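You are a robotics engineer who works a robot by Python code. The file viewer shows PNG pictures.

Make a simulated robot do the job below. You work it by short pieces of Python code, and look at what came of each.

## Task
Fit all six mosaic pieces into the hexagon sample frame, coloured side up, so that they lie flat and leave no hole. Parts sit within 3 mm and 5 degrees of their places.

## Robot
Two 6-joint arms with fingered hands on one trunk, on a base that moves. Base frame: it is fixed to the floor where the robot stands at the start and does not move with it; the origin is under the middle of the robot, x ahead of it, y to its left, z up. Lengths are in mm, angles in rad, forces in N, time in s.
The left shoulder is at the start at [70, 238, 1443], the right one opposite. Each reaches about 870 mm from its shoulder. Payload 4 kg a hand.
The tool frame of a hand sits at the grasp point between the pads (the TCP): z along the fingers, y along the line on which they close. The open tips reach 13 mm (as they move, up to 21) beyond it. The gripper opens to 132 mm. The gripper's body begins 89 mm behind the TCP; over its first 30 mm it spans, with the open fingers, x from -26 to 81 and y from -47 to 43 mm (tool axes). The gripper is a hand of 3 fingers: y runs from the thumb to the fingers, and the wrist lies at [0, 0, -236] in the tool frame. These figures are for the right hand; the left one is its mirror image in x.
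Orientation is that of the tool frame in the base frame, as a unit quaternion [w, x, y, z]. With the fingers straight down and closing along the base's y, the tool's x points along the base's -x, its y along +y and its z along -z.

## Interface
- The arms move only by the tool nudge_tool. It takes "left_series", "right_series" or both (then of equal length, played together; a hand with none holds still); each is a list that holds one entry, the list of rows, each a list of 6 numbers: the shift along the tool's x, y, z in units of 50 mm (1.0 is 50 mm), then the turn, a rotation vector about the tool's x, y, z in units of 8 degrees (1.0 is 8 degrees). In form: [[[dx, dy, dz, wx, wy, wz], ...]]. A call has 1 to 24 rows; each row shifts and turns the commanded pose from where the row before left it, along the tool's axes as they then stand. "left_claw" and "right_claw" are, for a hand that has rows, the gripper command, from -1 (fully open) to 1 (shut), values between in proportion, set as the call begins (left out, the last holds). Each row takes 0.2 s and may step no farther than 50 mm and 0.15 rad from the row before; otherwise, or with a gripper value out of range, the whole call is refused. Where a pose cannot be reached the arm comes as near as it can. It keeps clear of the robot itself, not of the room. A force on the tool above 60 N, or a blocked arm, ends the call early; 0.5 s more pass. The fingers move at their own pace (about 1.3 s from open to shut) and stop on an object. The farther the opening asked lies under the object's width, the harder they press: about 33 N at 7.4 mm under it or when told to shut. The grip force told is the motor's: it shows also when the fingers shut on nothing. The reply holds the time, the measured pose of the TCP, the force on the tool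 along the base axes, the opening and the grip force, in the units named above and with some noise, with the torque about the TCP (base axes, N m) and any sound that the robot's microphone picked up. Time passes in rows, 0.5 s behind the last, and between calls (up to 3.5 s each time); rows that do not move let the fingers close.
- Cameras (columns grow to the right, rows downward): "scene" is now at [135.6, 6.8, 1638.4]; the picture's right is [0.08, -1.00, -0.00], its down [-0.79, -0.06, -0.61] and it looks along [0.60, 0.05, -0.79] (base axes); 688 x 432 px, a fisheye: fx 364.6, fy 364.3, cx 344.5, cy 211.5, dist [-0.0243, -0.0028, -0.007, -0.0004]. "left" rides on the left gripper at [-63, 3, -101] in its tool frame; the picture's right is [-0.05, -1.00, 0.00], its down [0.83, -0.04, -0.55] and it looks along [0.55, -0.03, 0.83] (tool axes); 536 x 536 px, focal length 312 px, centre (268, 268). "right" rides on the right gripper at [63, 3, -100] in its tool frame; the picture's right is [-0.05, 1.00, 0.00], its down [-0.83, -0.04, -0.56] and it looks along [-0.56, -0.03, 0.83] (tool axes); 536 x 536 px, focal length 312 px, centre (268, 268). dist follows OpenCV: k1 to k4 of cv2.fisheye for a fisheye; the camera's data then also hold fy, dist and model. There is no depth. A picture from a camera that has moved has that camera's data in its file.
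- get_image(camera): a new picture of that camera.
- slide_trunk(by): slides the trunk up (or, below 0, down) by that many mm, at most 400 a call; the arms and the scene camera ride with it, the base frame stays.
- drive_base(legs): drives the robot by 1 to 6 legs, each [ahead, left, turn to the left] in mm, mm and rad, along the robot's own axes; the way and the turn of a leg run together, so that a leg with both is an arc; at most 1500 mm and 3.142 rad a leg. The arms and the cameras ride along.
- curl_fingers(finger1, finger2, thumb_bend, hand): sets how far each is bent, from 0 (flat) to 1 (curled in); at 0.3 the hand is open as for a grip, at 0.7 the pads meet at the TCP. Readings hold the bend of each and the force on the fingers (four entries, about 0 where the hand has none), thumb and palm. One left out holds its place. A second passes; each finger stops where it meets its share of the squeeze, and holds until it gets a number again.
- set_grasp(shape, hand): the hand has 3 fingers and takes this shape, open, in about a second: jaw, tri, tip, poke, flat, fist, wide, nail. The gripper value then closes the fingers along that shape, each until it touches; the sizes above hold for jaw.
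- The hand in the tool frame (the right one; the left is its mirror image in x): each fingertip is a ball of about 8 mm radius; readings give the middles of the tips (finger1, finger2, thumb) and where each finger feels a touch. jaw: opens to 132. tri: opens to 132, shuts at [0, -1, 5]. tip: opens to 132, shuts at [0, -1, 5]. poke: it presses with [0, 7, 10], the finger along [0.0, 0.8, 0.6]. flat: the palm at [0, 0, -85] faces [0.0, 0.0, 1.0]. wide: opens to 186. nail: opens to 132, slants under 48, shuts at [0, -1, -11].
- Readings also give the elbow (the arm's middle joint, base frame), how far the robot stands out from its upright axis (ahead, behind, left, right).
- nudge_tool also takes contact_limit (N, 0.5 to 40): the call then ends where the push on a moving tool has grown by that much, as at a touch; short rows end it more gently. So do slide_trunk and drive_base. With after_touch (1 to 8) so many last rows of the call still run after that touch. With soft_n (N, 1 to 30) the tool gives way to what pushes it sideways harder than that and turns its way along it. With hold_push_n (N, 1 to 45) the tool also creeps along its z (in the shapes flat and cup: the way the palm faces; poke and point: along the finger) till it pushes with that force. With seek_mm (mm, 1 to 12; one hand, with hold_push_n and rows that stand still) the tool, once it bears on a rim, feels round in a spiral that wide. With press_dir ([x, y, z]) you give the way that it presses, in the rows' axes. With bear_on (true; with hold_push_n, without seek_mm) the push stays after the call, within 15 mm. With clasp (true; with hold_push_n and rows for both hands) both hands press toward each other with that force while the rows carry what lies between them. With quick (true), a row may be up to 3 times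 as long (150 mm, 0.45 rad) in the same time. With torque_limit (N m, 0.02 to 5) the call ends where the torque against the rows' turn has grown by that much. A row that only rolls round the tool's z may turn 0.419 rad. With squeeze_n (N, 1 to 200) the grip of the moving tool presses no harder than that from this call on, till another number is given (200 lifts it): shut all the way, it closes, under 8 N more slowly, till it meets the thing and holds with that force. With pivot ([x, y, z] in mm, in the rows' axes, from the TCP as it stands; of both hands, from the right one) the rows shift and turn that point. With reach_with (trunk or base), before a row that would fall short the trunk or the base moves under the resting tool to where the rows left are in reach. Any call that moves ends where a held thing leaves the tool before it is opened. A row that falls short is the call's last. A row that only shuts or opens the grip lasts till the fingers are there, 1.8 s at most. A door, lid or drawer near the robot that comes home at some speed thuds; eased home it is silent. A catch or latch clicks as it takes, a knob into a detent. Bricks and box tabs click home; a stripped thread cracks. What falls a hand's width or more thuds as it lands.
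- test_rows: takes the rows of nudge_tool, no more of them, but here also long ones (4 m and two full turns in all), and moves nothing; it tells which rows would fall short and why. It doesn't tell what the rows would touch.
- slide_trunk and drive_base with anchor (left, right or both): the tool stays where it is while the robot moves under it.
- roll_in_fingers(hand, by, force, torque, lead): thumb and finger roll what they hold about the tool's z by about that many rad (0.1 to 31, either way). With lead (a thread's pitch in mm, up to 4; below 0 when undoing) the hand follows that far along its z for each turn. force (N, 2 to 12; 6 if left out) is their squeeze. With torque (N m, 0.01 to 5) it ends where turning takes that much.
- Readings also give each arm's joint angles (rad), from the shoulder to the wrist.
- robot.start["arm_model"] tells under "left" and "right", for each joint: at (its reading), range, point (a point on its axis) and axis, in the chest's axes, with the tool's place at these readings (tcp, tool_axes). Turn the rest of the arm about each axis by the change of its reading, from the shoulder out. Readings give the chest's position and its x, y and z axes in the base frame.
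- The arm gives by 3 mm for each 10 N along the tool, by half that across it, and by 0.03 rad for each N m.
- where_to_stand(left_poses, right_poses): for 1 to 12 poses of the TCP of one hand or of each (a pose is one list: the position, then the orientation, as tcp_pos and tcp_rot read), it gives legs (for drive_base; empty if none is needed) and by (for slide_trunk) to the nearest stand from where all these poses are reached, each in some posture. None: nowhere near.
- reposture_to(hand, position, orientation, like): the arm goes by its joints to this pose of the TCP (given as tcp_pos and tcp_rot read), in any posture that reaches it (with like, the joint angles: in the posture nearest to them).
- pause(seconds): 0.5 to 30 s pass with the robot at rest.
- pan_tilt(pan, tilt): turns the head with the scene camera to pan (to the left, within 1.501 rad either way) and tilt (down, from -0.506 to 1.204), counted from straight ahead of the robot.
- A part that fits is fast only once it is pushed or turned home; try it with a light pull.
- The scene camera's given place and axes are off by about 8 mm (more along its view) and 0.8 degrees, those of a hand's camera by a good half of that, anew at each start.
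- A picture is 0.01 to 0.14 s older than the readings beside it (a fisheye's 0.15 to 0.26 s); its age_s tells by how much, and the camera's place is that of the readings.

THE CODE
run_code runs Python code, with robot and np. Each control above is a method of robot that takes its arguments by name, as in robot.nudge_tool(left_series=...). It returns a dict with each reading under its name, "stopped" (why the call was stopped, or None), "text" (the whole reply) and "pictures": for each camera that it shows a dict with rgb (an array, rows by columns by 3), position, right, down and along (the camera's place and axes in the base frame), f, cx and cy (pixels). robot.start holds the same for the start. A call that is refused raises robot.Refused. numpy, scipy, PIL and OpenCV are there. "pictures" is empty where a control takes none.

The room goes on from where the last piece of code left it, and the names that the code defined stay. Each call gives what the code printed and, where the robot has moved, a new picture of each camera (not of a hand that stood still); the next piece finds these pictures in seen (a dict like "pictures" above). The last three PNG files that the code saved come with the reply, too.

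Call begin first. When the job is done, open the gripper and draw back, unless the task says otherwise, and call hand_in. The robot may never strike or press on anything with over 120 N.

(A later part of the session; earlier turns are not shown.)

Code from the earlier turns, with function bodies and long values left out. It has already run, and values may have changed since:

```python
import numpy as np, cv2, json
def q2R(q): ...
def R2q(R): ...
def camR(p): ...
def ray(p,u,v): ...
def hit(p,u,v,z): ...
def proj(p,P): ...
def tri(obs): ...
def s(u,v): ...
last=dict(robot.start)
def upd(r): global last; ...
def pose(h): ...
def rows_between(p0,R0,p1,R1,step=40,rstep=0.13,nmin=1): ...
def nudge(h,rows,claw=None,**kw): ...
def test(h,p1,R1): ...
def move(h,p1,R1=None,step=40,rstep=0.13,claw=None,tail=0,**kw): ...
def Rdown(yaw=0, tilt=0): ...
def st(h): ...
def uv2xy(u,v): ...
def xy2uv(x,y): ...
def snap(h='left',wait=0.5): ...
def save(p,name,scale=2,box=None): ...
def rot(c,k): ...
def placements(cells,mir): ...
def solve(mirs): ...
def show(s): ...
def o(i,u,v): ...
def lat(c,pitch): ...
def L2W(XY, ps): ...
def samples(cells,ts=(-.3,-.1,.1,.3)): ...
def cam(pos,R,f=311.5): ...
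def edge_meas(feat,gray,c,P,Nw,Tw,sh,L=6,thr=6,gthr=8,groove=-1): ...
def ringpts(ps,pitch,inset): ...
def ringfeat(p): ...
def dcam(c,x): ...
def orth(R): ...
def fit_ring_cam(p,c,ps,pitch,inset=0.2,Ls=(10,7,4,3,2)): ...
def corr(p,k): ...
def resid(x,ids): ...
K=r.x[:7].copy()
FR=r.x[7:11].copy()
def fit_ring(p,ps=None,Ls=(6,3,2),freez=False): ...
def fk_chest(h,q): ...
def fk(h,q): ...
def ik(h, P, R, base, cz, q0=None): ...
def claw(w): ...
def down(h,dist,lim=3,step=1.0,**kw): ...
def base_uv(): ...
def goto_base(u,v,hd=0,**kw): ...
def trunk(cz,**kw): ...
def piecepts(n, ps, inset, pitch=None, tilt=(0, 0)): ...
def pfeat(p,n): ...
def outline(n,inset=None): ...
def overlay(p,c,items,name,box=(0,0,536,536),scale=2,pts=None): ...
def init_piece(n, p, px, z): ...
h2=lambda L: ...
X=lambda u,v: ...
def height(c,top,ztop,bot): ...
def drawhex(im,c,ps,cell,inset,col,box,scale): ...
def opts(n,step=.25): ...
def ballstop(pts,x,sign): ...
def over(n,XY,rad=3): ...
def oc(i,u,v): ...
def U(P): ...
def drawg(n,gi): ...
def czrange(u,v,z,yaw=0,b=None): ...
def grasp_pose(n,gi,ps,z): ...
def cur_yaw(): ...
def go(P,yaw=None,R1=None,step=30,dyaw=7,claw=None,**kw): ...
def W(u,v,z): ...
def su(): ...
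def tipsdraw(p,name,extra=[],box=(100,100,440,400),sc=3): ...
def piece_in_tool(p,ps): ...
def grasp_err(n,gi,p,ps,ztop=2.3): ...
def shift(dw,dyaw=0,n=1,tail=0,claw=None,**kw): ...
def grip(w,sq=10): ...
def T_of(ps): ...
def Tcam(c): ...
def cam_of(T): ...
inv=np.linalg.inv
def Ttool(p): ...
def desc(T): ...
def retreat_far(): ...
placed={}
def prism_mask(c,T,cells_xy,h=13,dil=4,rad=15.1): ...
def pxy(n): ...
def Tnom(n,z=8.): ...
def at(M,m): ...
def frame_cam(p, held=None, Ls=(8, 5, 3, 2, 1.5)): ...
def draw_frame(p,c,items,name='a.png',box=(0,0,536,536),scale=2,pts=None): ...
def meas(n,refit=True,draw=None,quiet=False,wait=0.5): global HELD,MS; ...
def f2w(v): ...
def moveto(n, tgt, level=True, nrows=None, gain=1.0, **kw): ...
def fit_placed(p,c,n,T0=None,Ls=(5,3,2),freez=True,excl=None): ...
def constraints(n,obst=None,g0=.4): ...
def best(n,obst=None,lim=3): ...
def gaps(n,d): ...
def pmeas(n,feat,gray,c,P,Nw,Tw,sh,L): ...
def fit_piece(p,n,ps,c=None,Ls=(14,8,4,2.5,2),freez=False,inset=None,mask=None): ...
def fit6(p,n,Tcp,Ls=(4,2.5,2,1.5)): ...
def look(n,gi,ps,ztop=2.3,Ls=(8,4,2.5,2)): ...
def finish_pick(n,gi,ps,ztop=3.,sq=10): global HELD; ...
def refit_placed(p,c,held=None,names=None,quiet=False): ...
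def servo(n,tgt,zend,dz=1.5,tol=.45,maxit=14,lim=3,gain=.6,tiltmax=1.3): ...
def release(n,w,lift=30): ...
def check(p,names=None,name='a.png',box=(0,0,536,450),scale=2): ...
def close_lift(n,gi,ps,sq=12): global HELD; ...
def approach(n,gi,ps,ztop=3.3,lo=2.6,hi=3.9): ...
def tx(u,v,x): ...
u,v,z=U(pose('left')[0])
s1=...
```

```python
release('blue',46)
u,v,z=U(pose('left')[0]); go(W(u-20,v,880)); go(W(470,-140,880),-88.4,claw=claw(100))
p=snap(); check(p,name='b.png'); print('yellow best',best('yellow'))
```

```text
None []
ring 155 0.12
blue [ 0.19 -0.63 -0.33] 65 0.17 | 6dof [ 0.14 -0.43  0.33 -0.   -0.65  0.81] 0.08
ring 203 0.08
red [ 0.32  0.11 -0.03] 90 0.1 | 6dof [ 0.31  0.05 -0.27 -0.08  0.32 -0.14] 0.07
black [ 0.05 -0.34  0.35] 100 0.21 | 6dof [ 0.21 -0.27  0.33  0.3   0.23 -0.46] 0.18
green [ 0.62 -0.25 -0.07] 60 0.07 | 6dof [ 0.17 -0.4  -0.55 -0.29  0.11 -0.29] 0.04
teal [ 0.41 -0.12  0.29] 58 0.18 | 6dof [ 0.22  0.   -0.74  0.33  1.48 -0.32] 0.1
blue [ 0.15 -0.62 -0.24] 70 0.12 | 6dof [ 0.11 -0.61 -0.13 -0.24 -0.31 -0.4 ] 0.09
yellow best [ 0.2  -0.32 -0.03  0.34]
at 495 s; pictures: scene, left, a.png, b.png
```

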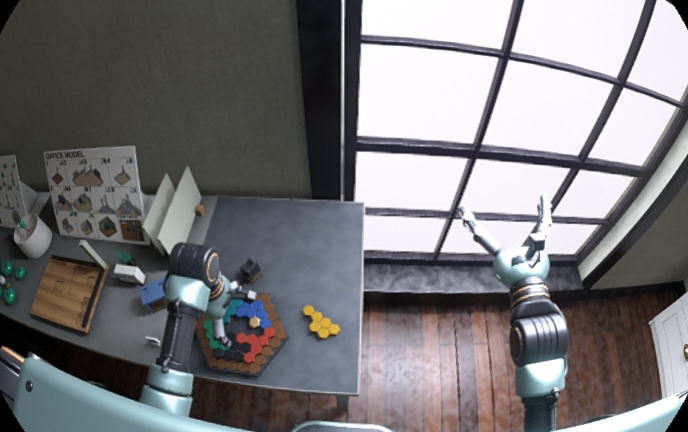

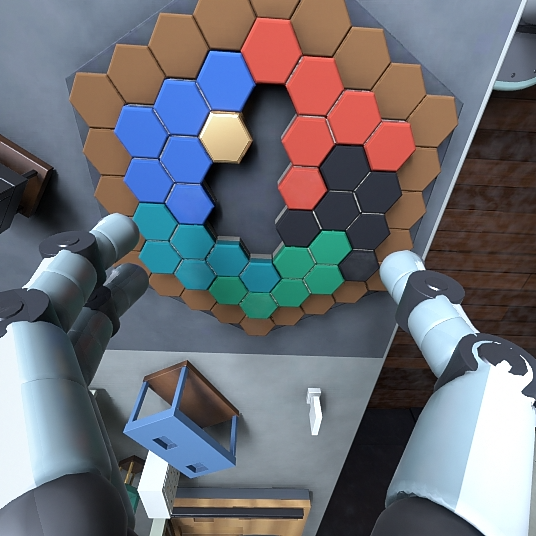

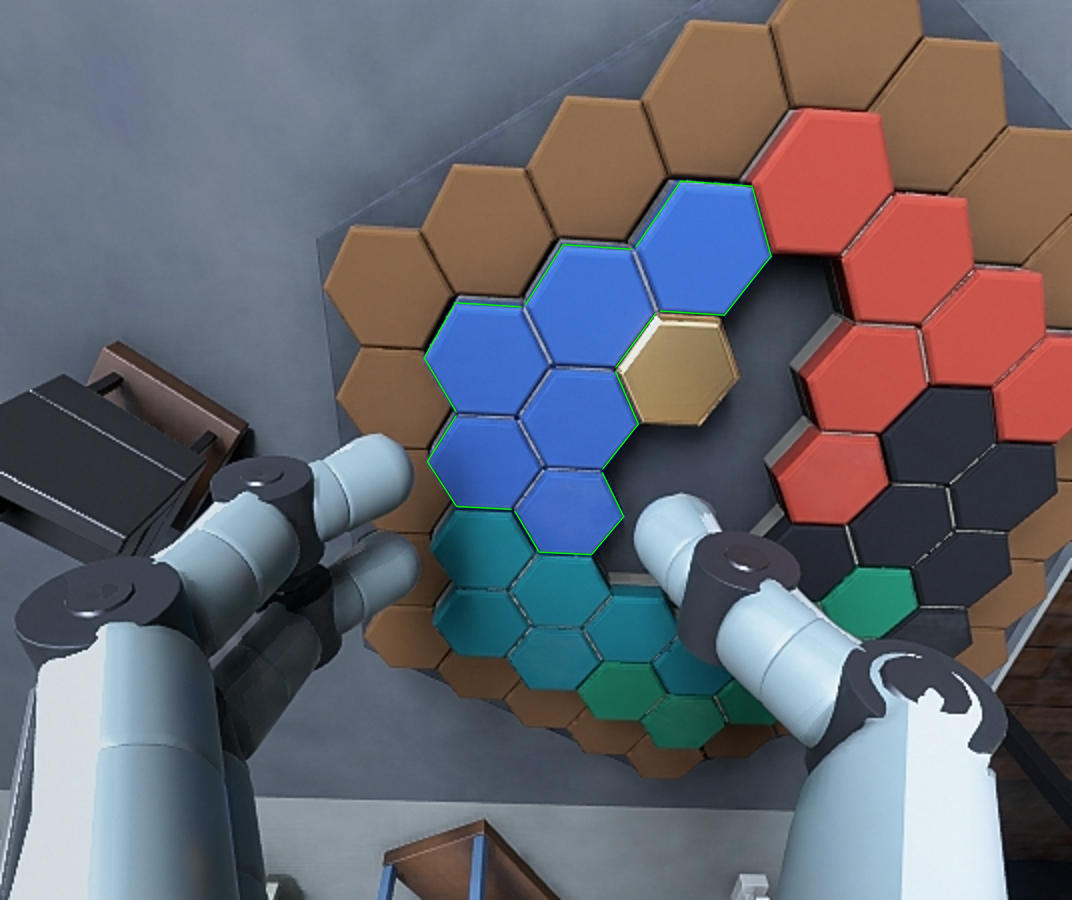

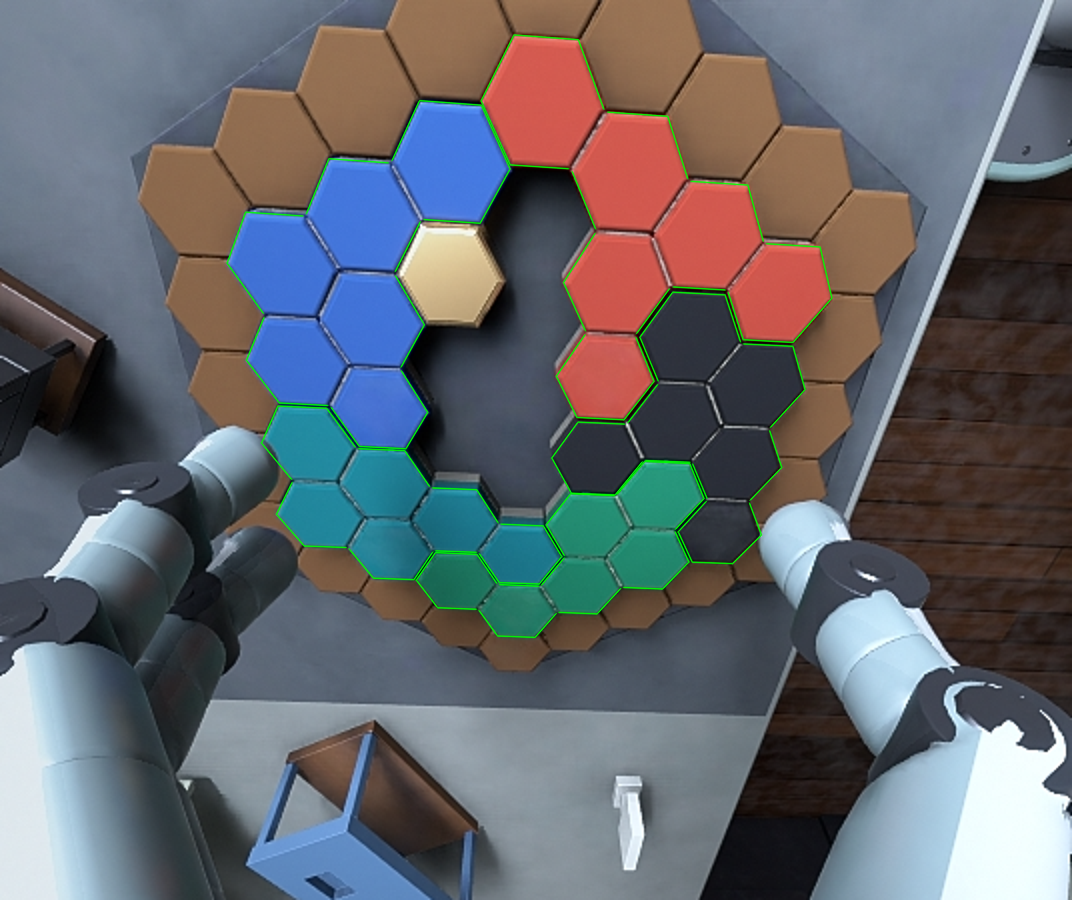

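```python
def tool_in_frame():
    p=snap(); c,me,e=frame_cam(p); T=Tcam(c)@inv(Tcam(corr(p,K)))@Ttool(p); return T[:3,3],p
nudge('left',[[0]*6],claw=claw(4))
t,p=tool_in_frame(); print(t)
shift(f2w(np.array([0,11.3,30])-t),n=5); t,p=tool_in_frame(); print(t,last['left_fingertips'])
r=shift(f2w((np.array([0,11.3,13])-t)*[.7,.7,1]),n=10,contact_limit=3); t,p=tool_in_frame(); print(t,r['stopped'])
```

```text
[ 4.01  0.17 80.92]
[-0.8  11.18 29.63] [[-11.8, 9.7, 4.9], [12.1, 10.2, 4.5], [0.5, -10.6, 4.6]]
[ 1.76 12.81 12.73] None
at 505 s; pictures: scene, left
```

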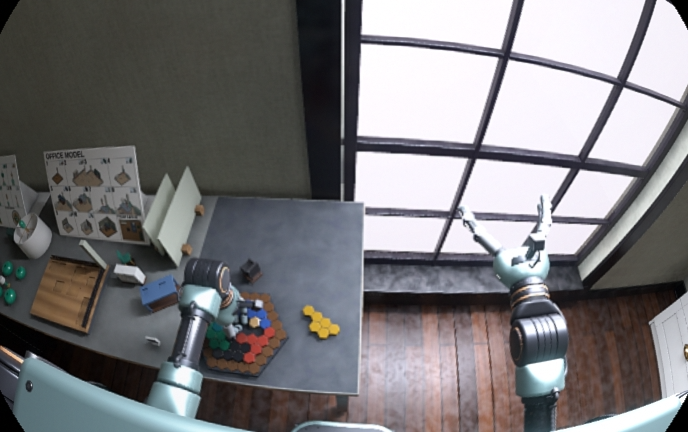

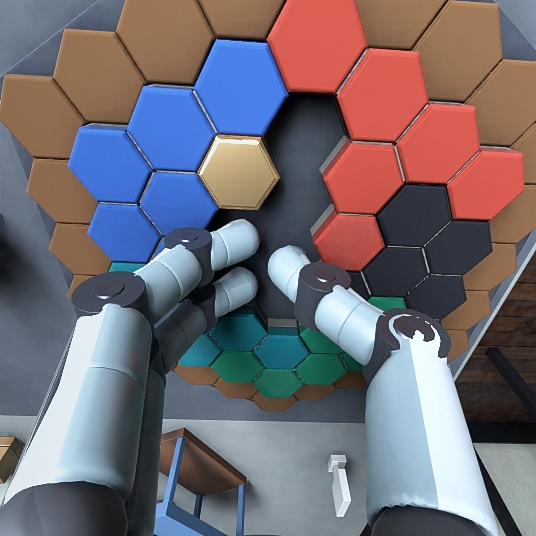

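```python
home=np.array([0,11.3,12.5])
for ang in (90,160,270):
    dirv=np.array([np.cos(np.radians(ang)),np.sin(np.radians(ang)),0])
    shift(f2w(home-t),n=2,contact_limit=4)
    r=shift(f2w(dirv*11),n=16,contact_limit=3); F=last['left_contact_force']; t,p=tool_in_frame(); print(ang,t,r['stopped'],F)
shift(f2w(home-t),n=2,contact_limit=4); shift([0,0,25],n=4)
go(W(470,-140,880),-88.4,claw=claw(100))
p=snap(); check(p,name='b.png'); print('yellow best',best('yellow'))
```

```text
90 [-0.92 16.36 13.36] stopped in row 13 (left hand): the force on the tool changed by as much as was asked; the commanded pose now lies on the row's line, as far along as the tool got [-1.8, -1.2, 0.9]
160 [-4.01 13.83 12.29] stopped in row 12 (left hand): the force on the tool changed by as much as was asked; the commanded pose now lies on the row's line, as far along as the tool got [-0.7, 0.4, 1.8]
270 [-1.62  5.44 13.21] stopped in row 14 (left hand): the force on the tool changed by as much as was asked; the commanded pose now lies on the row's line, as far along as the tool got [4.4, 1.4, -0.1]
ring 207 0.08
red [ 0.48 -0.22  0.07] 95 0.09 | 6dof [ 0.48 -0.27 -0.22  0.02  0.37 -0.18] 0.07
black [-0.18 -0.66  0.34] 100 0.15 | 6dof [-0.02 -0.58  0.28  0.24  0.09 -0.17] 0.11
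green [ 0.58 -0.25 -0.1 ] 60 0.06 | 6dof [ 0.18 -0.38 -0.46 -0.26 -0.03 -0.26] 0.05
teal [0.3  0.01 0.41] 56 0.18 | 6dof [ 0.07  0.15 -0.75  0.5   1.41 -0.2 ] 0.09
blue [ 0.08 -0.13 -0.92] 70 0.12 | 6dof [ 0.02 -0.08 -0.29 -0.89 -0.22 -0.56] 0.08
yellow best [ 0.2  -0.57 -0.01  0.35]
at 523 s; pictures: scene, left, b.png
```

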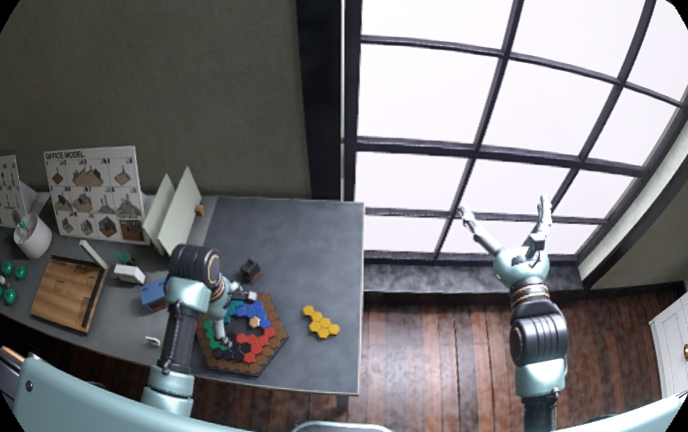

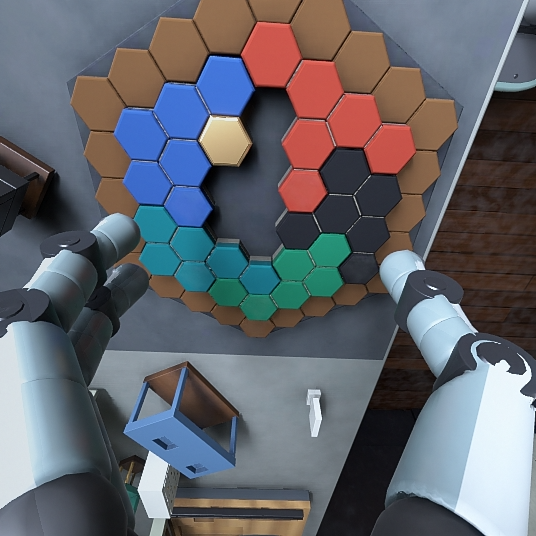

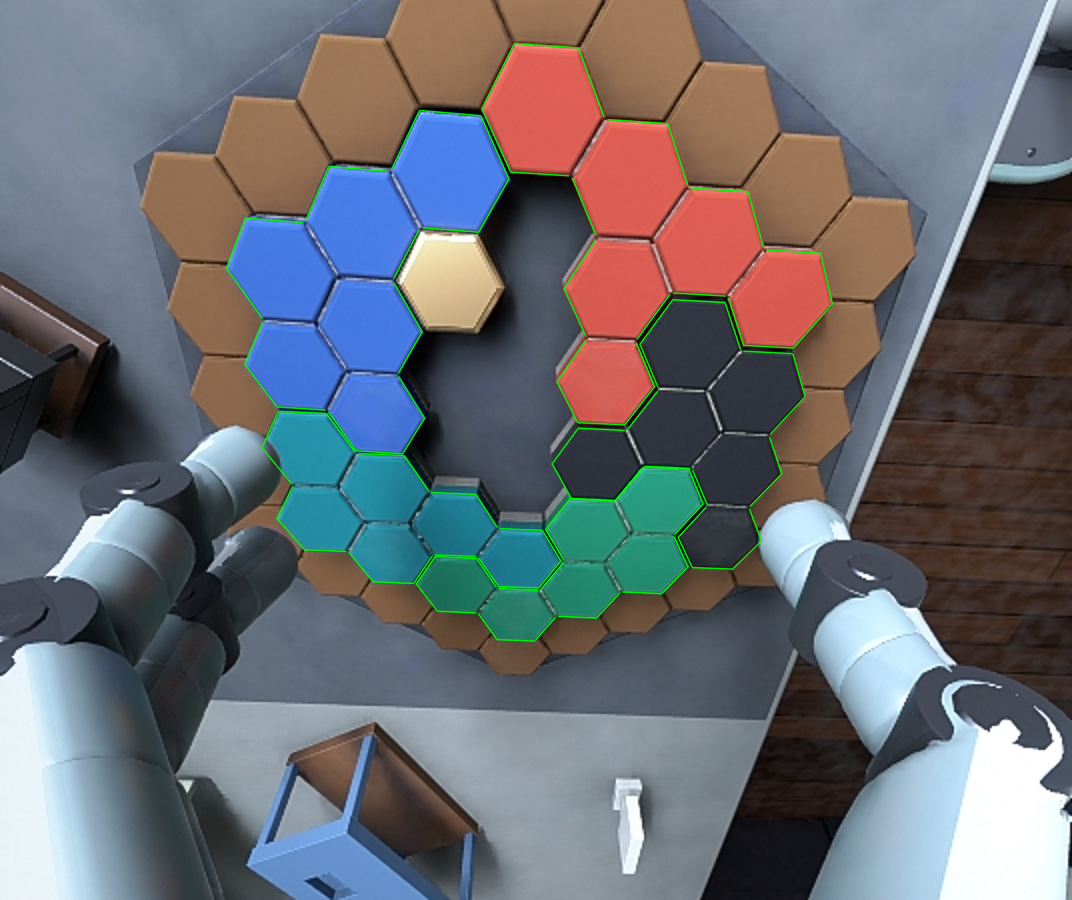

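```python
p=snap(); su(); print(base_uv(),last['chest position'],last['time'])
check(p,name='a.png')
x=best('yellow'); A,b,lab=constraints('yellow'); g=b-A@x[:3]; print(x)
for i in np.argsort(g)[:12]: print(lab[i],'normal',round(np.degrees(np.arctan2(A[i,1],A[i,0]))),round(g[i],2))
```

```text
uvz [ 469.02 -138.62  879.9 ] yaw -88.35 tilt [0.03 0.25] F [0.8, -0.1, 0.0] w 98.7 g 0.0 q [-0.115, 0.117, 0.0, 1.859, 0.117, -1.74, 0.063]
[  88.28 -406.98   -0.33] [220.4, -353.8, 1411.7] 523.3
ring 206 0.08
red [ 0.47 -0.22  0.07] 95 0.11 | 6dof [ 0.47 -0.3  -0.31  0.01  0.48 -0.19] 0.06
black [-0.18 -0.65  0.35] 100 0.15 | 6dof [-0.01 -0.57  0.28  0.25  0.08 -0.16] 0.09
green [ 0.59 -0.26 -0.09] 60 0.08 | 6dof [ 0.13 -0.4  -0.52 -0.28 -0.04 -0.32] 0.04
teal [0.3  0.02 0.42] 56 0.18 | 6dof [ 0.05  0.19 -0.82  0.54  1.52 -0.16] 0.08
blue [ 0.1  -0.13 -0.92] 70 0.15 | 6dof [-0.01 -0.05 -0.38 -0.9  -0.21 -0.61] 0.09
[ 0.22 -0.58 -0.01  0.35]
red normal -120 0.35
green normal -120 0.35
teal normal -180 0.35
blue normal 60 0.35
green normal -120 0.37
red normal -120 0.38
red normal -120 0.39
red normal -120 0.41
teal normal -180 0.46
teal normal -180 0.52
red normal -60 0.58
PEG normal 0 0.58
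at 523 s; pictures: scene, a.png
```

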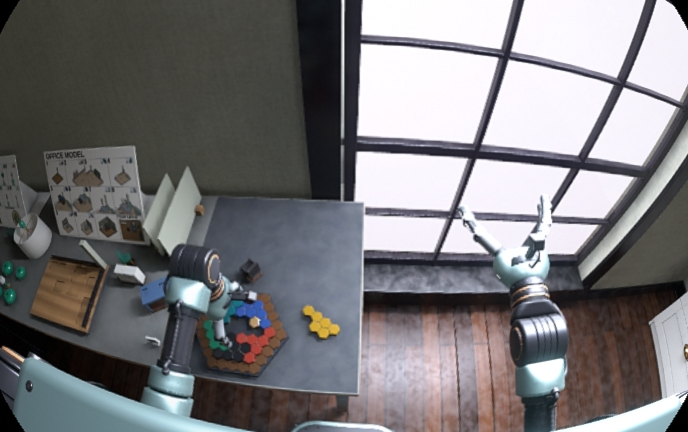

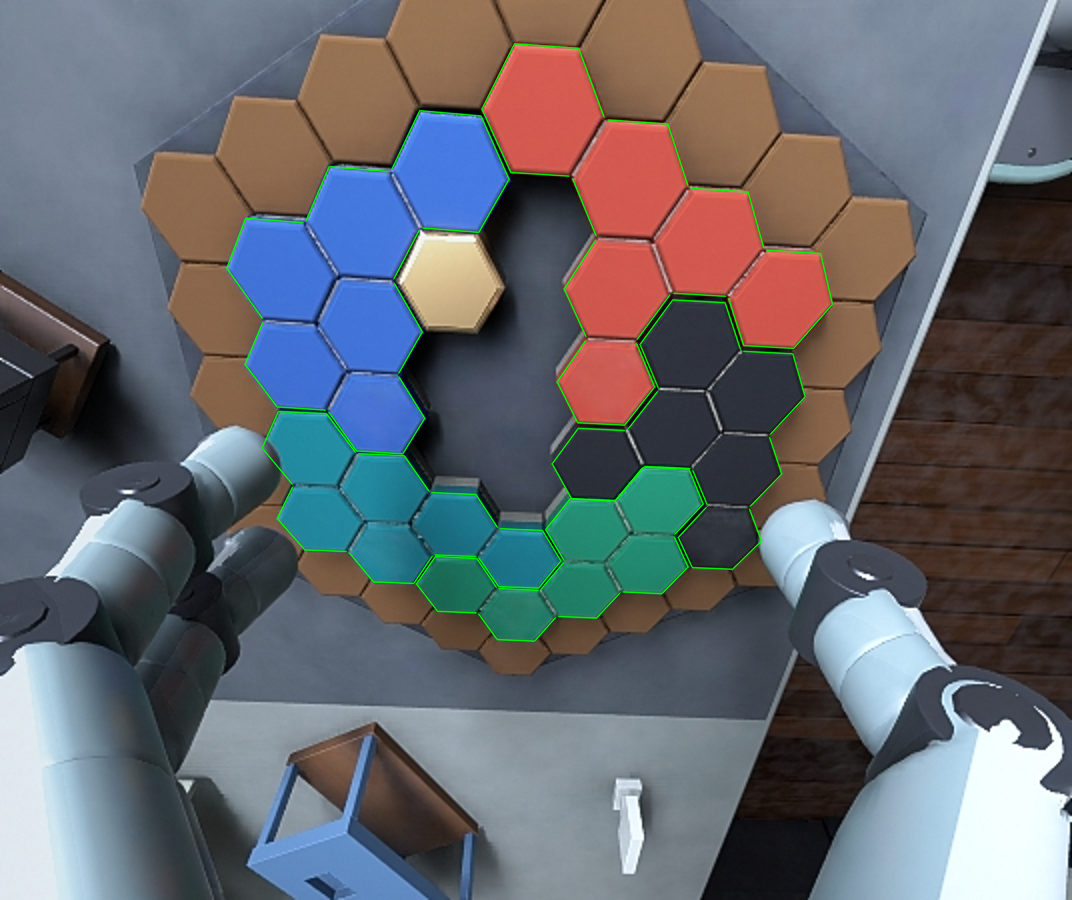

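```python
c_=corr(p,K)
print('monitor',U(hit(c_,306,389,782)),U(hit(c_,320,389,782)),'desk',U(hit(c_,187,361,786)),U(hit(c_,239,414,786)))
def thumb_push(xy,ang,w=96,dist=10):
    e=np.array([np.cos(np.radians(ang)),np.sin(np.radians(ang)),0]); yaw=(ang-178.4+270)%360-270
    tgt=np.array([xy[0],xy[1],0])+e*(w/2+8.7)
    Pw=(T_of(FR)@np.r_[tgt+[0,0,70],1])[:3]; go(Pw,yaw,claw=claw(w))
    t,p=tool_in_frame(); shift(f2w(tgt+[0,0,28]-t),n=4); t,p=tool_in_frame(); print('hover err',t-tgt)
    r=shift(f2w((tgt+[0,0,10.5]-t)*[.6,.6,1]),n=12,contact_limit=3); t,p=tool_in_frame(); print('down',t-tgt,r['stopped'])
    if not r['stopped']:
        r=shift(f2w(e*dist),n=14,contact_limit=3); t2,p=tool_in_frame(); print('pushed',(t2-tgt)@e,bool(r['stopped']),last['left_contact_force'])
        shift(f2w(-e*3),n=2)
    shift([0,0,58],n=5); return p
pa=thumb_push((52.3,0),62); save(pa,'a.png',1.5)
```

```text
monitor [407.54  74.33 782.  ] [392.75  73.11 782.  ] desk [529.4   35.03 786.  ] [476.63 119.76 786.  ]
hover err [-3.17  2.42 26.71]
down [-0.78  2.93 12.05] None
pushed 9.605615887459098 False [-3.0, 0.6, -0.4]
at 536 s; pictures: scene, left, a.png
```

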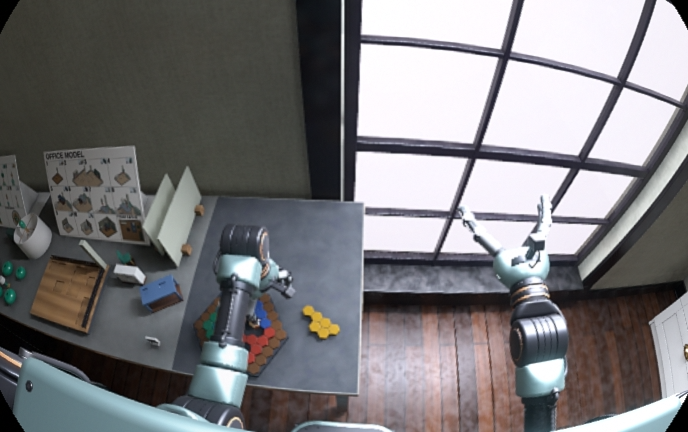

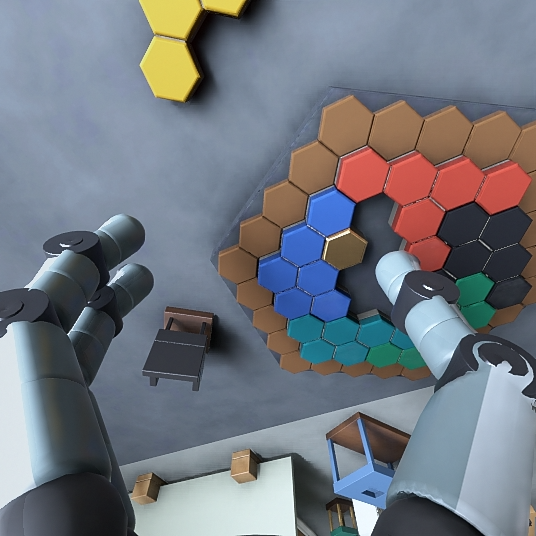

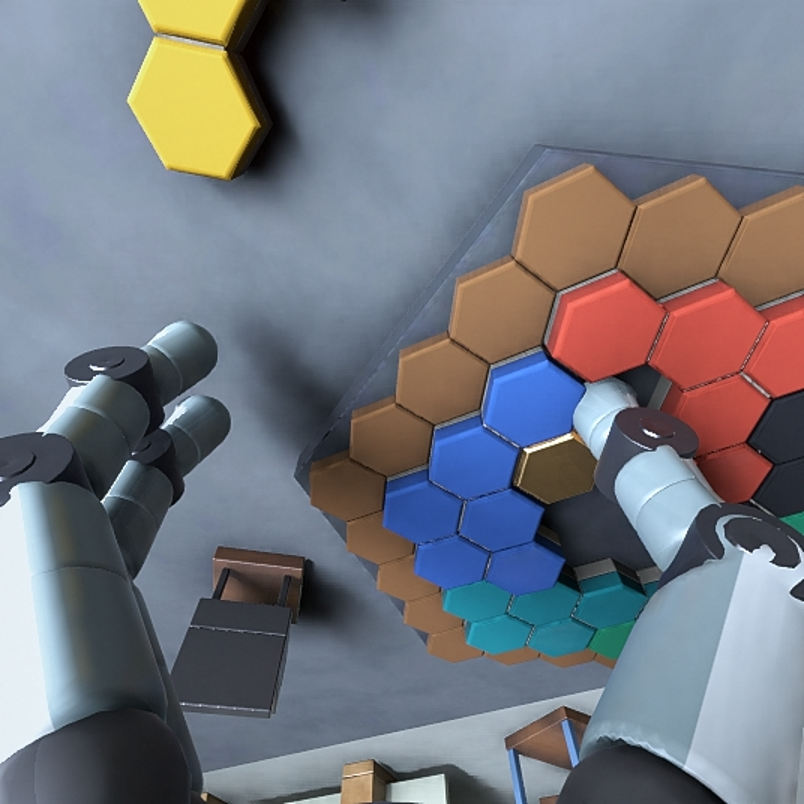

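```python
go(W(465,-135,880),-40)
pa=thumb_push((-26.2,0),207,w=90,dist=11); save(pa,'a.png',1.5)
go(W(470,-140,880),-88.4,claw=claw(100))
p=snap(); check(p,name='b.png')
x=best('yellow'); A,b,lab=constraints('yellow'); g=b-A@x[:3]; print(x)
for i in np.argsort(g)[:8]: print(lab[i],'normal',round(np.degrees(np.arctan2(A[i,1],A[i,0]))),round(g[i],2))
```

```text
hover err [ 0.17 -0.14 28.46]
down [-0.98  0.63  9.89] None
pushed 9.983034134548786 True [2.9, -2.2, -0.4]
ring 203 0.09
red [ 0.47 -0.23  0.05] 90 0.1 | 6dof [ 0.46 -0.28 -0.2   0.01  0.28 -0.22] 0.07
black [-0.19 -0.65  0.4 ] 95 0.2 | 6dof [-0.05 -0.65  0.43  0.24  0.55 -1.25] 0.19
green [-0.21 -0.25 -0.05] 60 0.09 | 6dof [-0.97 -0.53 -0.92 -0.49  0.23 -0.59] 0.07
teal [ 0.36 -0.8  -0.39] 60 0.16 | 6dof [-0.08 -0.42 -1.04  0.1   1.36  0.2 ] 0.08
blue [ 0.15 -0.56  0.61] 70 0.15 | 6dof [ 0.06 -0.52 -0.31  0.66 -0.29 -0.69] 0.09
[ 0.29 -0.59  0.1   0.46]
blue normal 60 0.46
black normal -60 0.46
teal normal 120 0.46
red normal -120 0.46
red normal -120 0.47
red normal -120 0.48
blue normal 120 0.49
red normal -120 0.49
at 558 s; pictures: scene, left, a.png, b.png
```

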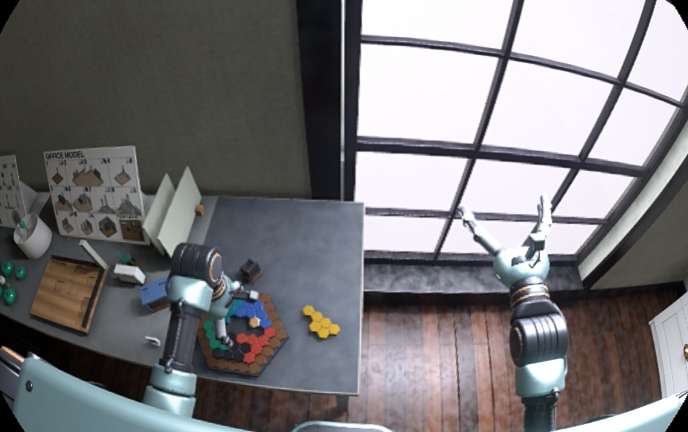

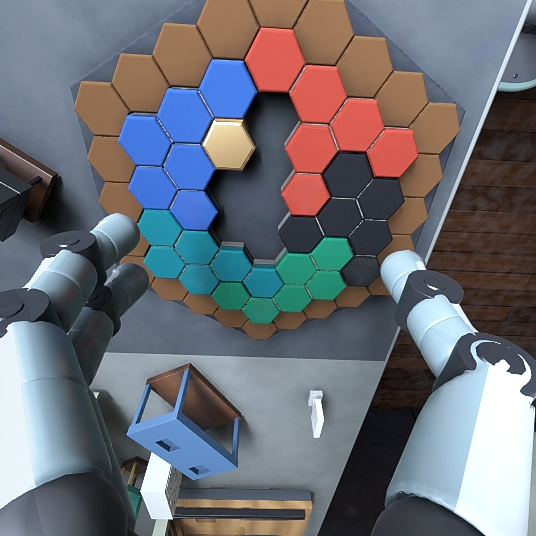

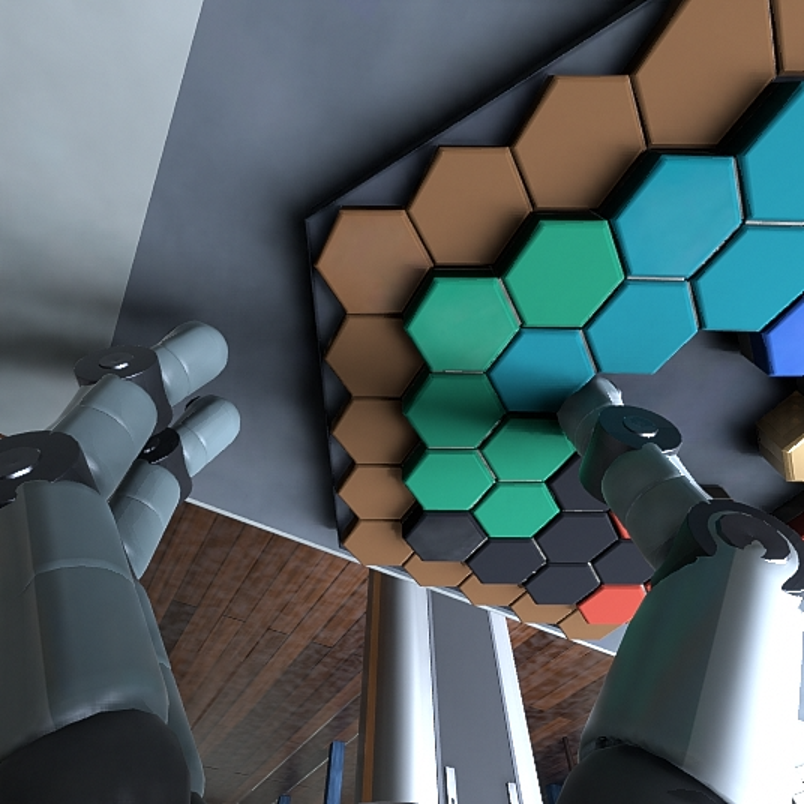

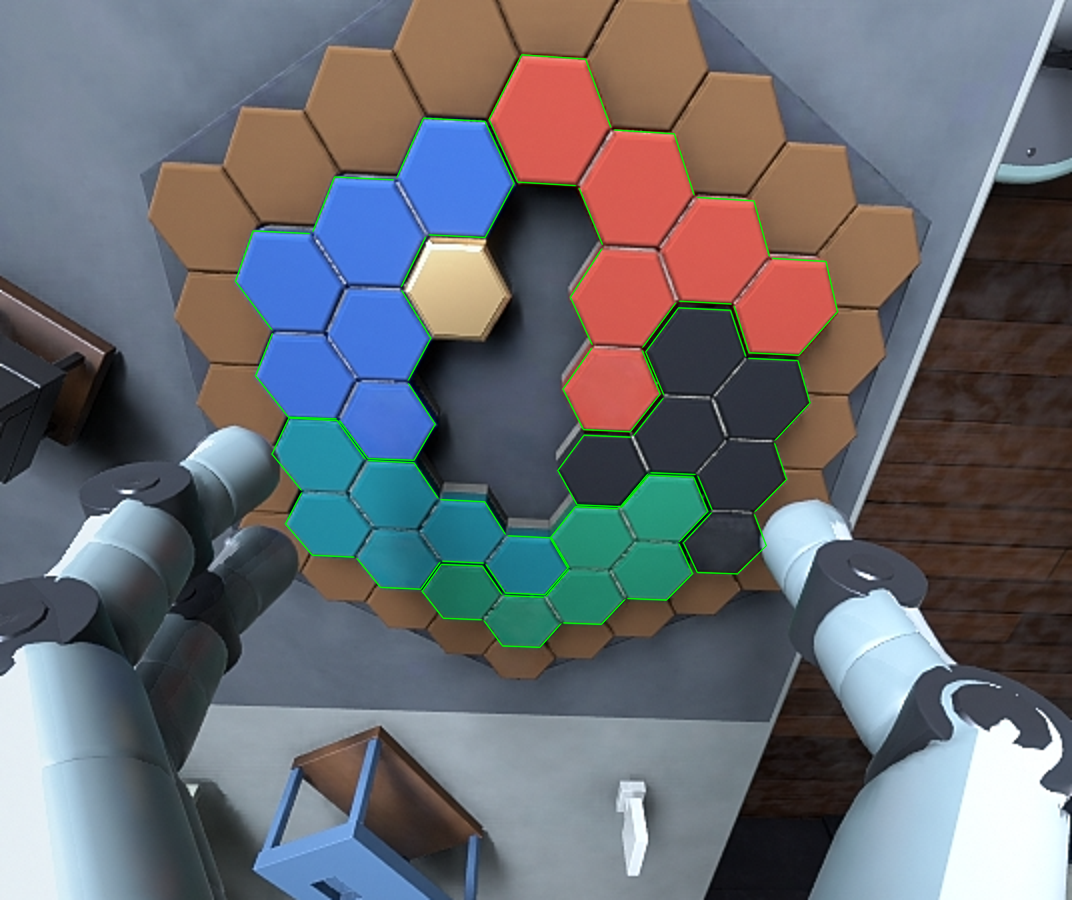

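```python
psy=np.array([593.3,-135.5,793.3,166.75])
P_,y_=grasp_pose('yellow',4,psy,850); print(U(P_),y_)
go(W(500,-175,885),y_,claw=claw(56))
goto_base(85,-545); su()
go(P_,y_); su()
p,ps,P_,y_=look('yellow',4,psy,4,Ls=(20,14,8,4,2.5,2))
ps,ok=approach('yellow',4,ps,ztop=3.9,lo=3.3,hi=4.5)
if ok: close_lift('yellow',4,ps,sq=11)
```

```text
[ 511.92 -321.57  850.  ] 57.05000000000001
base [  82.88 -538.03    0.07] None
uvz [ 496.52 -312.78  884.5 ] yaw 56.97 tilt [-0.09 -0.07] F [-0.1, 0.1, 0.3] w 56.0 g 0.0 q [-0.016, -0.012, 0.0, 1.773, -0.01, -1.759, 2.564]
uvz [ 513.15 -320.65  849.7 ] yaw 56.97 tilt [-0.11 -0.23] F [-0.5, 0.9, 0.6] w 56.0 g 0.0 q [0.03, -0.038, 0.0, 1.614, -0.035, -1.648, 2.564]
piece [ 592.95 -135.95  794.38  166.72] 55 0.07 err world [ -0.71  -2.64 -51.92] dyaw 0.04 top in tool [ 6.99 -3.56 55.95]
piece [ 592.98 -136.02  794.34  166.71] 55 0.06 err world [ -0.28  -2.61 -52.06] dyaw 0.04 top in tool [ 6.95 -3.9  55.98]
piece [ 592.33 -135.18  793.4   166.67] 55 0.08 err world [ -0.43   2.02 -16.5 ] dyaw -0.0 top in tool [ 2.57 -2.7  20.41]
piece [ 593.03 -135.38  794.76  166.56] 55 0.09 err world [ 1.08 -1.17 -4.44] dyaw -0.12 top in tool [ 5.37 -4.9   8.36]
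piece [ 593.35 -134.7   792.97  166.69] 55 0.08 err world [ 0.49  0.2  -2.73] dyaw 0.01 top in tool [ 4.17 -4.02  6.65]
piece [ 591.47 -135.67  793.96  166.69] 55 0.1 err world [-0.28 -0.87 -1.24] dyaw 0.02 top in tool [ 5.4  -3.51  5.16]
piece [ 591.47 -135.68  793.93  166.68] 55 0.1 err world [-0.29 -0.97 -1.37] dyaw 0.0 top in tool [ 5.5  -3.53  5.29]
piece [ 593.46 -135.87  794.11  166.68] 55 0.12 err world [ 1.11 -0.36 -0.99] dyaw 0.0 top in tool [ 4.58 -4.76  4.9 ]
piece [ 593.55 -135.88  794.09  166.67] 55 0.11 err world [ 1.19 -0.37 -1.01] dyaw -0.0 top in tool [ 4.57 -4.83  4.92]
piece [ 593.99 -134.79  793.86  166.59] 55 0.12 err world [-0.06  0.92  0.66] dyaw -0.08 top in tool [ 3.61 -3.31  3.25]
piece [ 593.93 -134.72  793.81  166.61] 55 0.1 err world [0.09 1.29 0.61] dyaw -0.06 top in tool [ 3.21 -3.37  3.3 ]
piece [ 593.37 -135.44  793.38  166.69] 55 0.12 err world [ 0.01 -0.13  0.08] dyaw 0.01 top in tool [ 4.61 -3.63  3.84]
w 35.8 g 8.2 [3.6, 3.8, 0.0, 0.0, 6.8, 0.0] [[-11.8, 26.8, 4.8], [11.6, 27.2, 5.7], [0.0, -25.8, 3.6]] None
piece [ 592.37 -135.13  793.35  166.97] 52 0.1 err world [-0.91  0.16 -0.85] dyaw 0.29 top in tool [ 4.51 -2.69  3.87]
lifted, change [-0.07 -0.03 -0.32 -0.03  0.25 -0.52] 51 0.05
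uvz [ 512.63 -322.69  821.8 ] yaw 56.97 tilt [-0.11 -0.23] F [0.1, -0.1, -0.7] w 34.8 g 11.1 q [0.035, -0.042, 0.0, 1.522, -0.038, -1.559, 2.567]
at 582 s; pictures: scene, right, left, a.png
```

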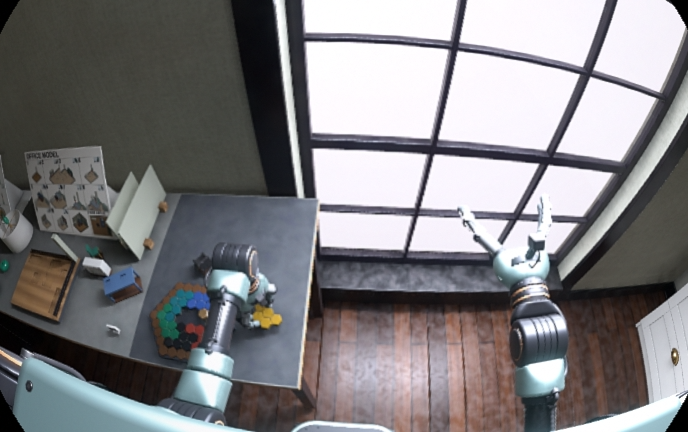

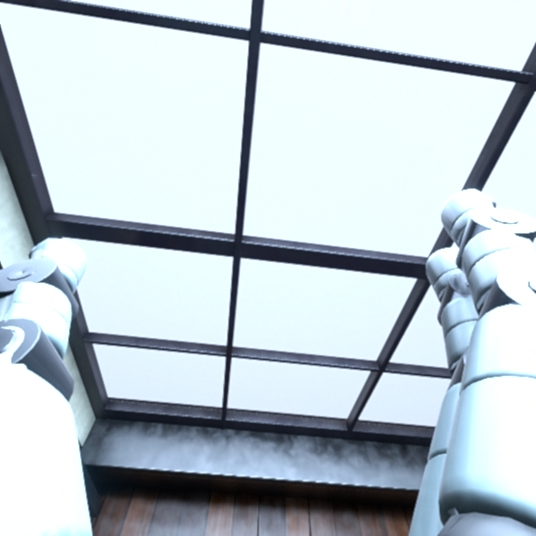

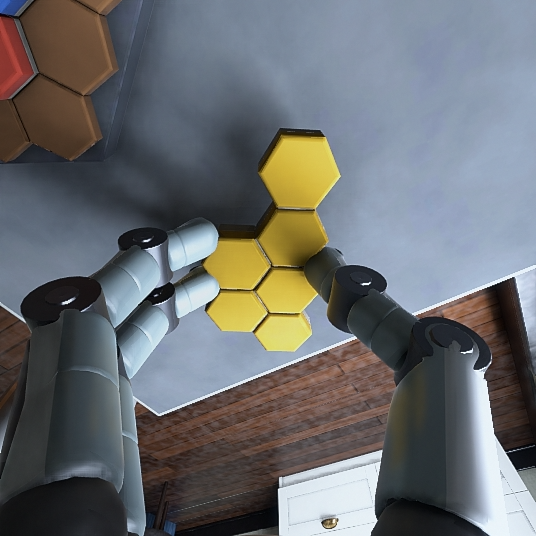

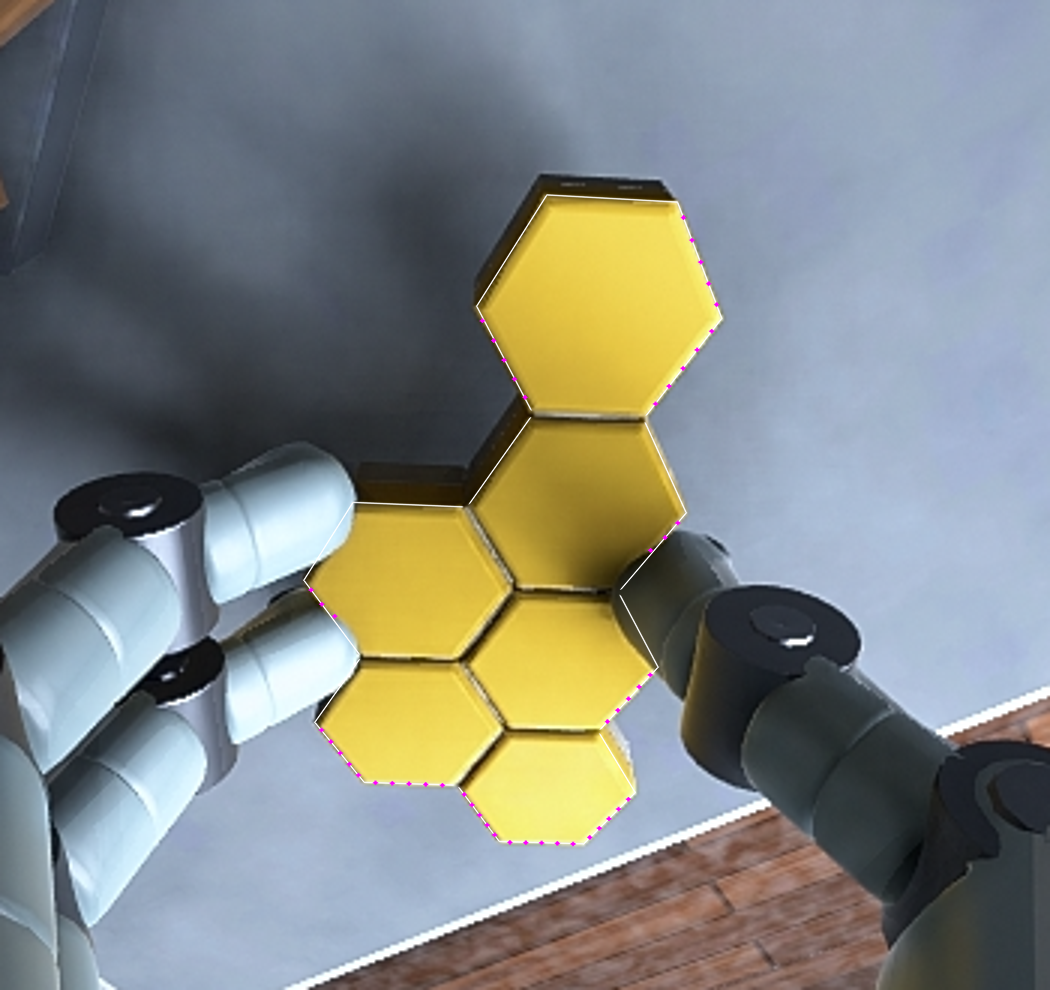

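```python
u,v,z=U(pose('left')[0]); go(W(u-15,v+5,850)); go(W(480,-300,850),-88.7)
goto_base(85,-385); su()
d=meas('yellow'); tg=best('yellow')
moveto('yellow',(tg[0],tg[1],28,tg[2])); d=meas('yellow')
moveto('yellow',(tg[0],tg[1],20,tg[2]),gain=.9,level=np.hypot(d[4],d[5])>.7); d=meas('yellow',draw='a.png')
keep=dict(placed); refit_placed(MS['p'],MS['c'],'yellow'); print(best('yellow')); placed.update(keep)
```

```text
base [  90.08 -384.15   -0.05] None
uvz [ 481.76 -143.39  851.6 ] yaw -88.51 tilt [-0.12  0.22] F [0.3, 0.2, -0.7] w 34.8 g 11.5 q [-0.075, 0.019, 0.0, 1.733, 0.016, -1.656, 0.03]
yellow XYZ,yaw,tilt [-4.44  0.44 39.06  0.22 -0.29 -0.75] ring 190 0.1 pc 51 0.1 F [-0.8, 0.3, -0.7] tcp [501.9  27.3 851.6]
yellow XYZ,yaw,tilt [ 1.04 -1.79 27.82  0.26 -0.28 -0.44] ring 193 0.12 pc 52 0.11 F [0.5, 0.2, -0.9] tcp [499.6  21.4 839.2]
yellow XYZ,yaw,tilt [ 0.   -0.41 20.74 -0.22  0.07 -0.27] ring 184 0.12 pc 51 0.09 F [0.6, -1.1, -0.9] tcp [502.   23.2 834.3]
  placed red [ 0.51 -0.22  0.    0.06] 65 0.18
  placed black [ 0.07 -0.43  0.    0.19] 56 0.14
  placed green [-0.23 -0.27  0.   -0.05] 42 0.14
  placed teal [ 0.21 -0.29  0.    0.2 ] 21 0.13
  placed blue [ 0.03 -0.48  0.    0.72] 44 0.13
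[ 0.27 -0.58  0.18  0.44]
at 593 s; pictures: scene, right, left, a.png
```

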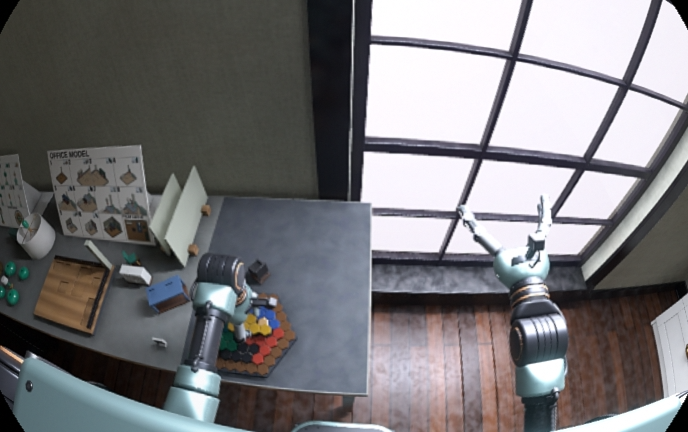

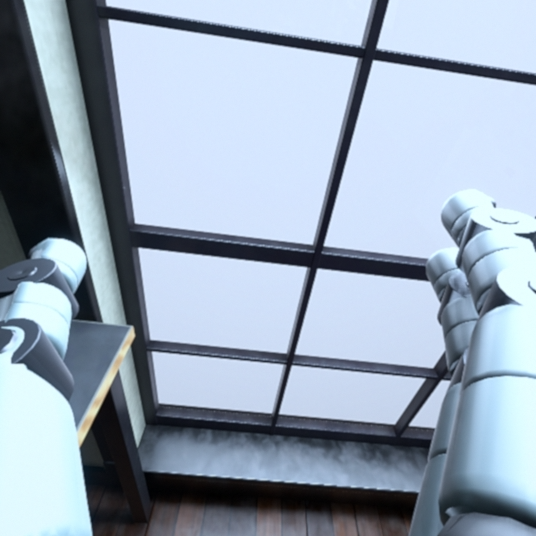

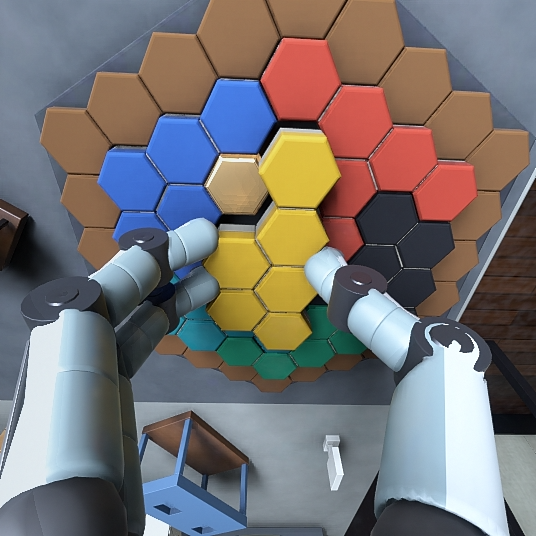

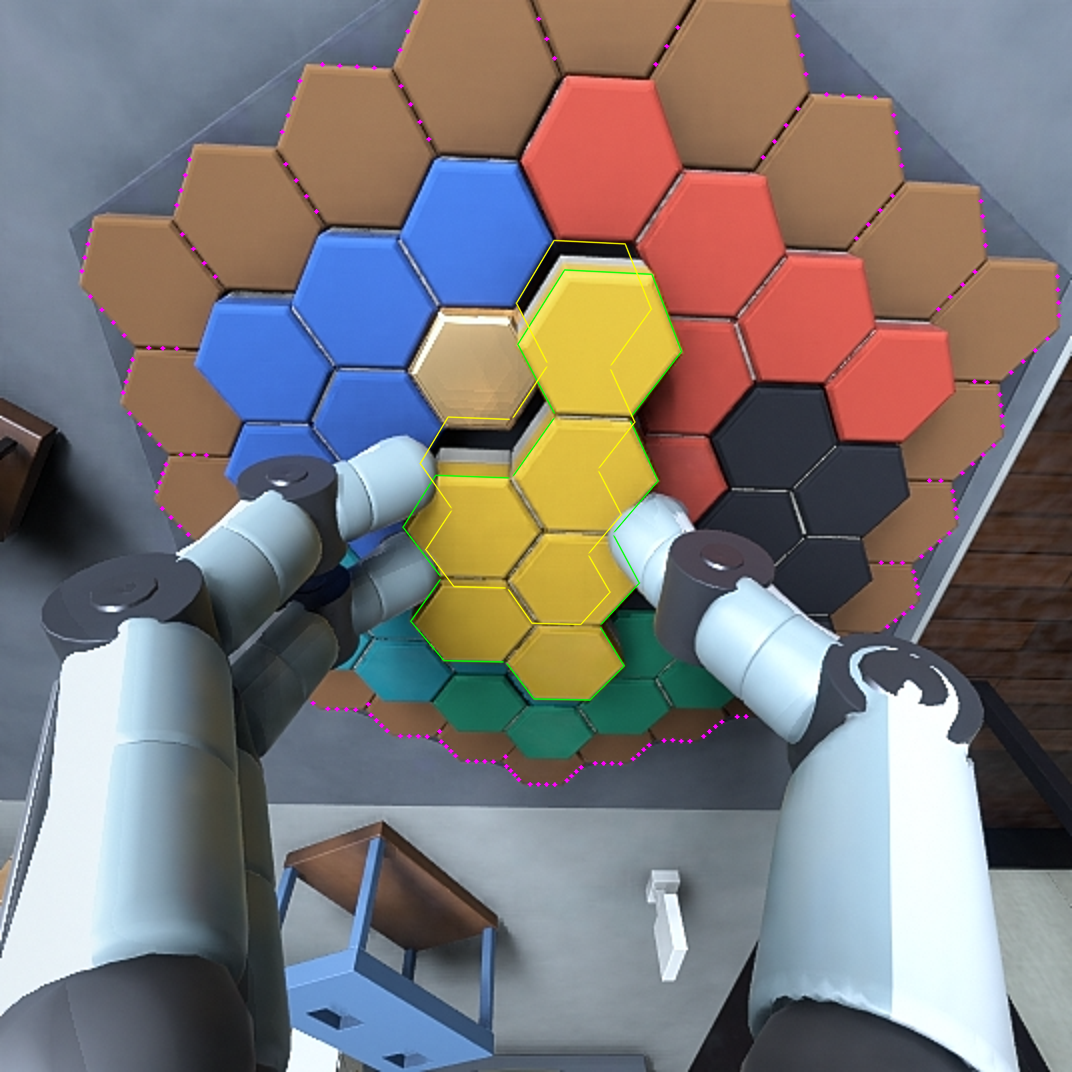

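```python
_g=gaps
def gaps(n,d): return min(_g(n,d).values())
s1=servo('yellow',(0.25,-0.55,0.12),13.8,dz=1.6,gain=.45,tol=.35,maxit=10); print(s1)
if s1=='ok': s1=servo('yellow',(0.25,-0.55,0.12),10.6,dz=1.1,gain=.35,tol=.7,maxit=4,tiltmax=1.8); print(s1)
d=meas('yellow',draw='a.png')
```

```text
[-0.22  0.64 19.11 -0.08 -0.07 -0.25] -0.88 F [-0.9, -0.2, -1.6] [5.6, 4.6] 9.9 
    [ 0.03  0.33 17.54 -0.08 -0.06 -0.2 ] -0.48 F [0.7, 0.0, -1.2] [5.6, 4.6] 10.0 
    [ 0.21 -1.26 16.2  -0.1  -0.   -0.24] -0.3 F [0.5, -0.7, -1.0] [5.6, 4.6] 10.1 
    [ 0.38 -0.16 14.81 -0.09 -0.03 -0.22] -0.06 F [-1.0, -0.6, -0.8] [5.6, 4.5] 10.1 
    [ 0.51 -0.21 13.62 -0.1   0.02 -0.26] -0.1 F [0.1, 0.2, -0.3] [5.6, 4.7] 10.0 
    [ 0.49 -0.26 13.57 -0.1   0.04 -0.26] -0.05 F [0.8, -0.1, -0.7] [5.6, 4.6] 10.0 
    [ 0.61 -0.23 12.42 -0.11  0.06 -0.31] -0.13 F [0.5, 0.5, -1.7] [5.6, 4.6] 10.0 
    [-0.19 -0.33 13.37 -0.08 -0.05 -0.21] -0.02 F [0.3, -0.7, -1.0] [5.6, 4.6] 10.1 
    [-0.17 -0.25 13.39 -0.09 -0.05 -0.23] -0.08 F [-0.1, 0.5, -1.7] [5.6, 4.6] 10.0 
    [ 1.06 -0.94 13.11 -0.05 -1.36  0.62] -0.28 F [-0.1, 0.4, -0.3] [6.0, 4.6] 10.2 
tilt
yellow XYZ,yaw,tilt [ 1.02 -0.91 13.12 -0.06 -1.34  0.59] ring 183 0.11 pc 52 0.07 F [-0.2, -0.2, -1.4] tcp [501.6  21.6 825. ]
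at 605 s; pictures: scene, left, a.png
```

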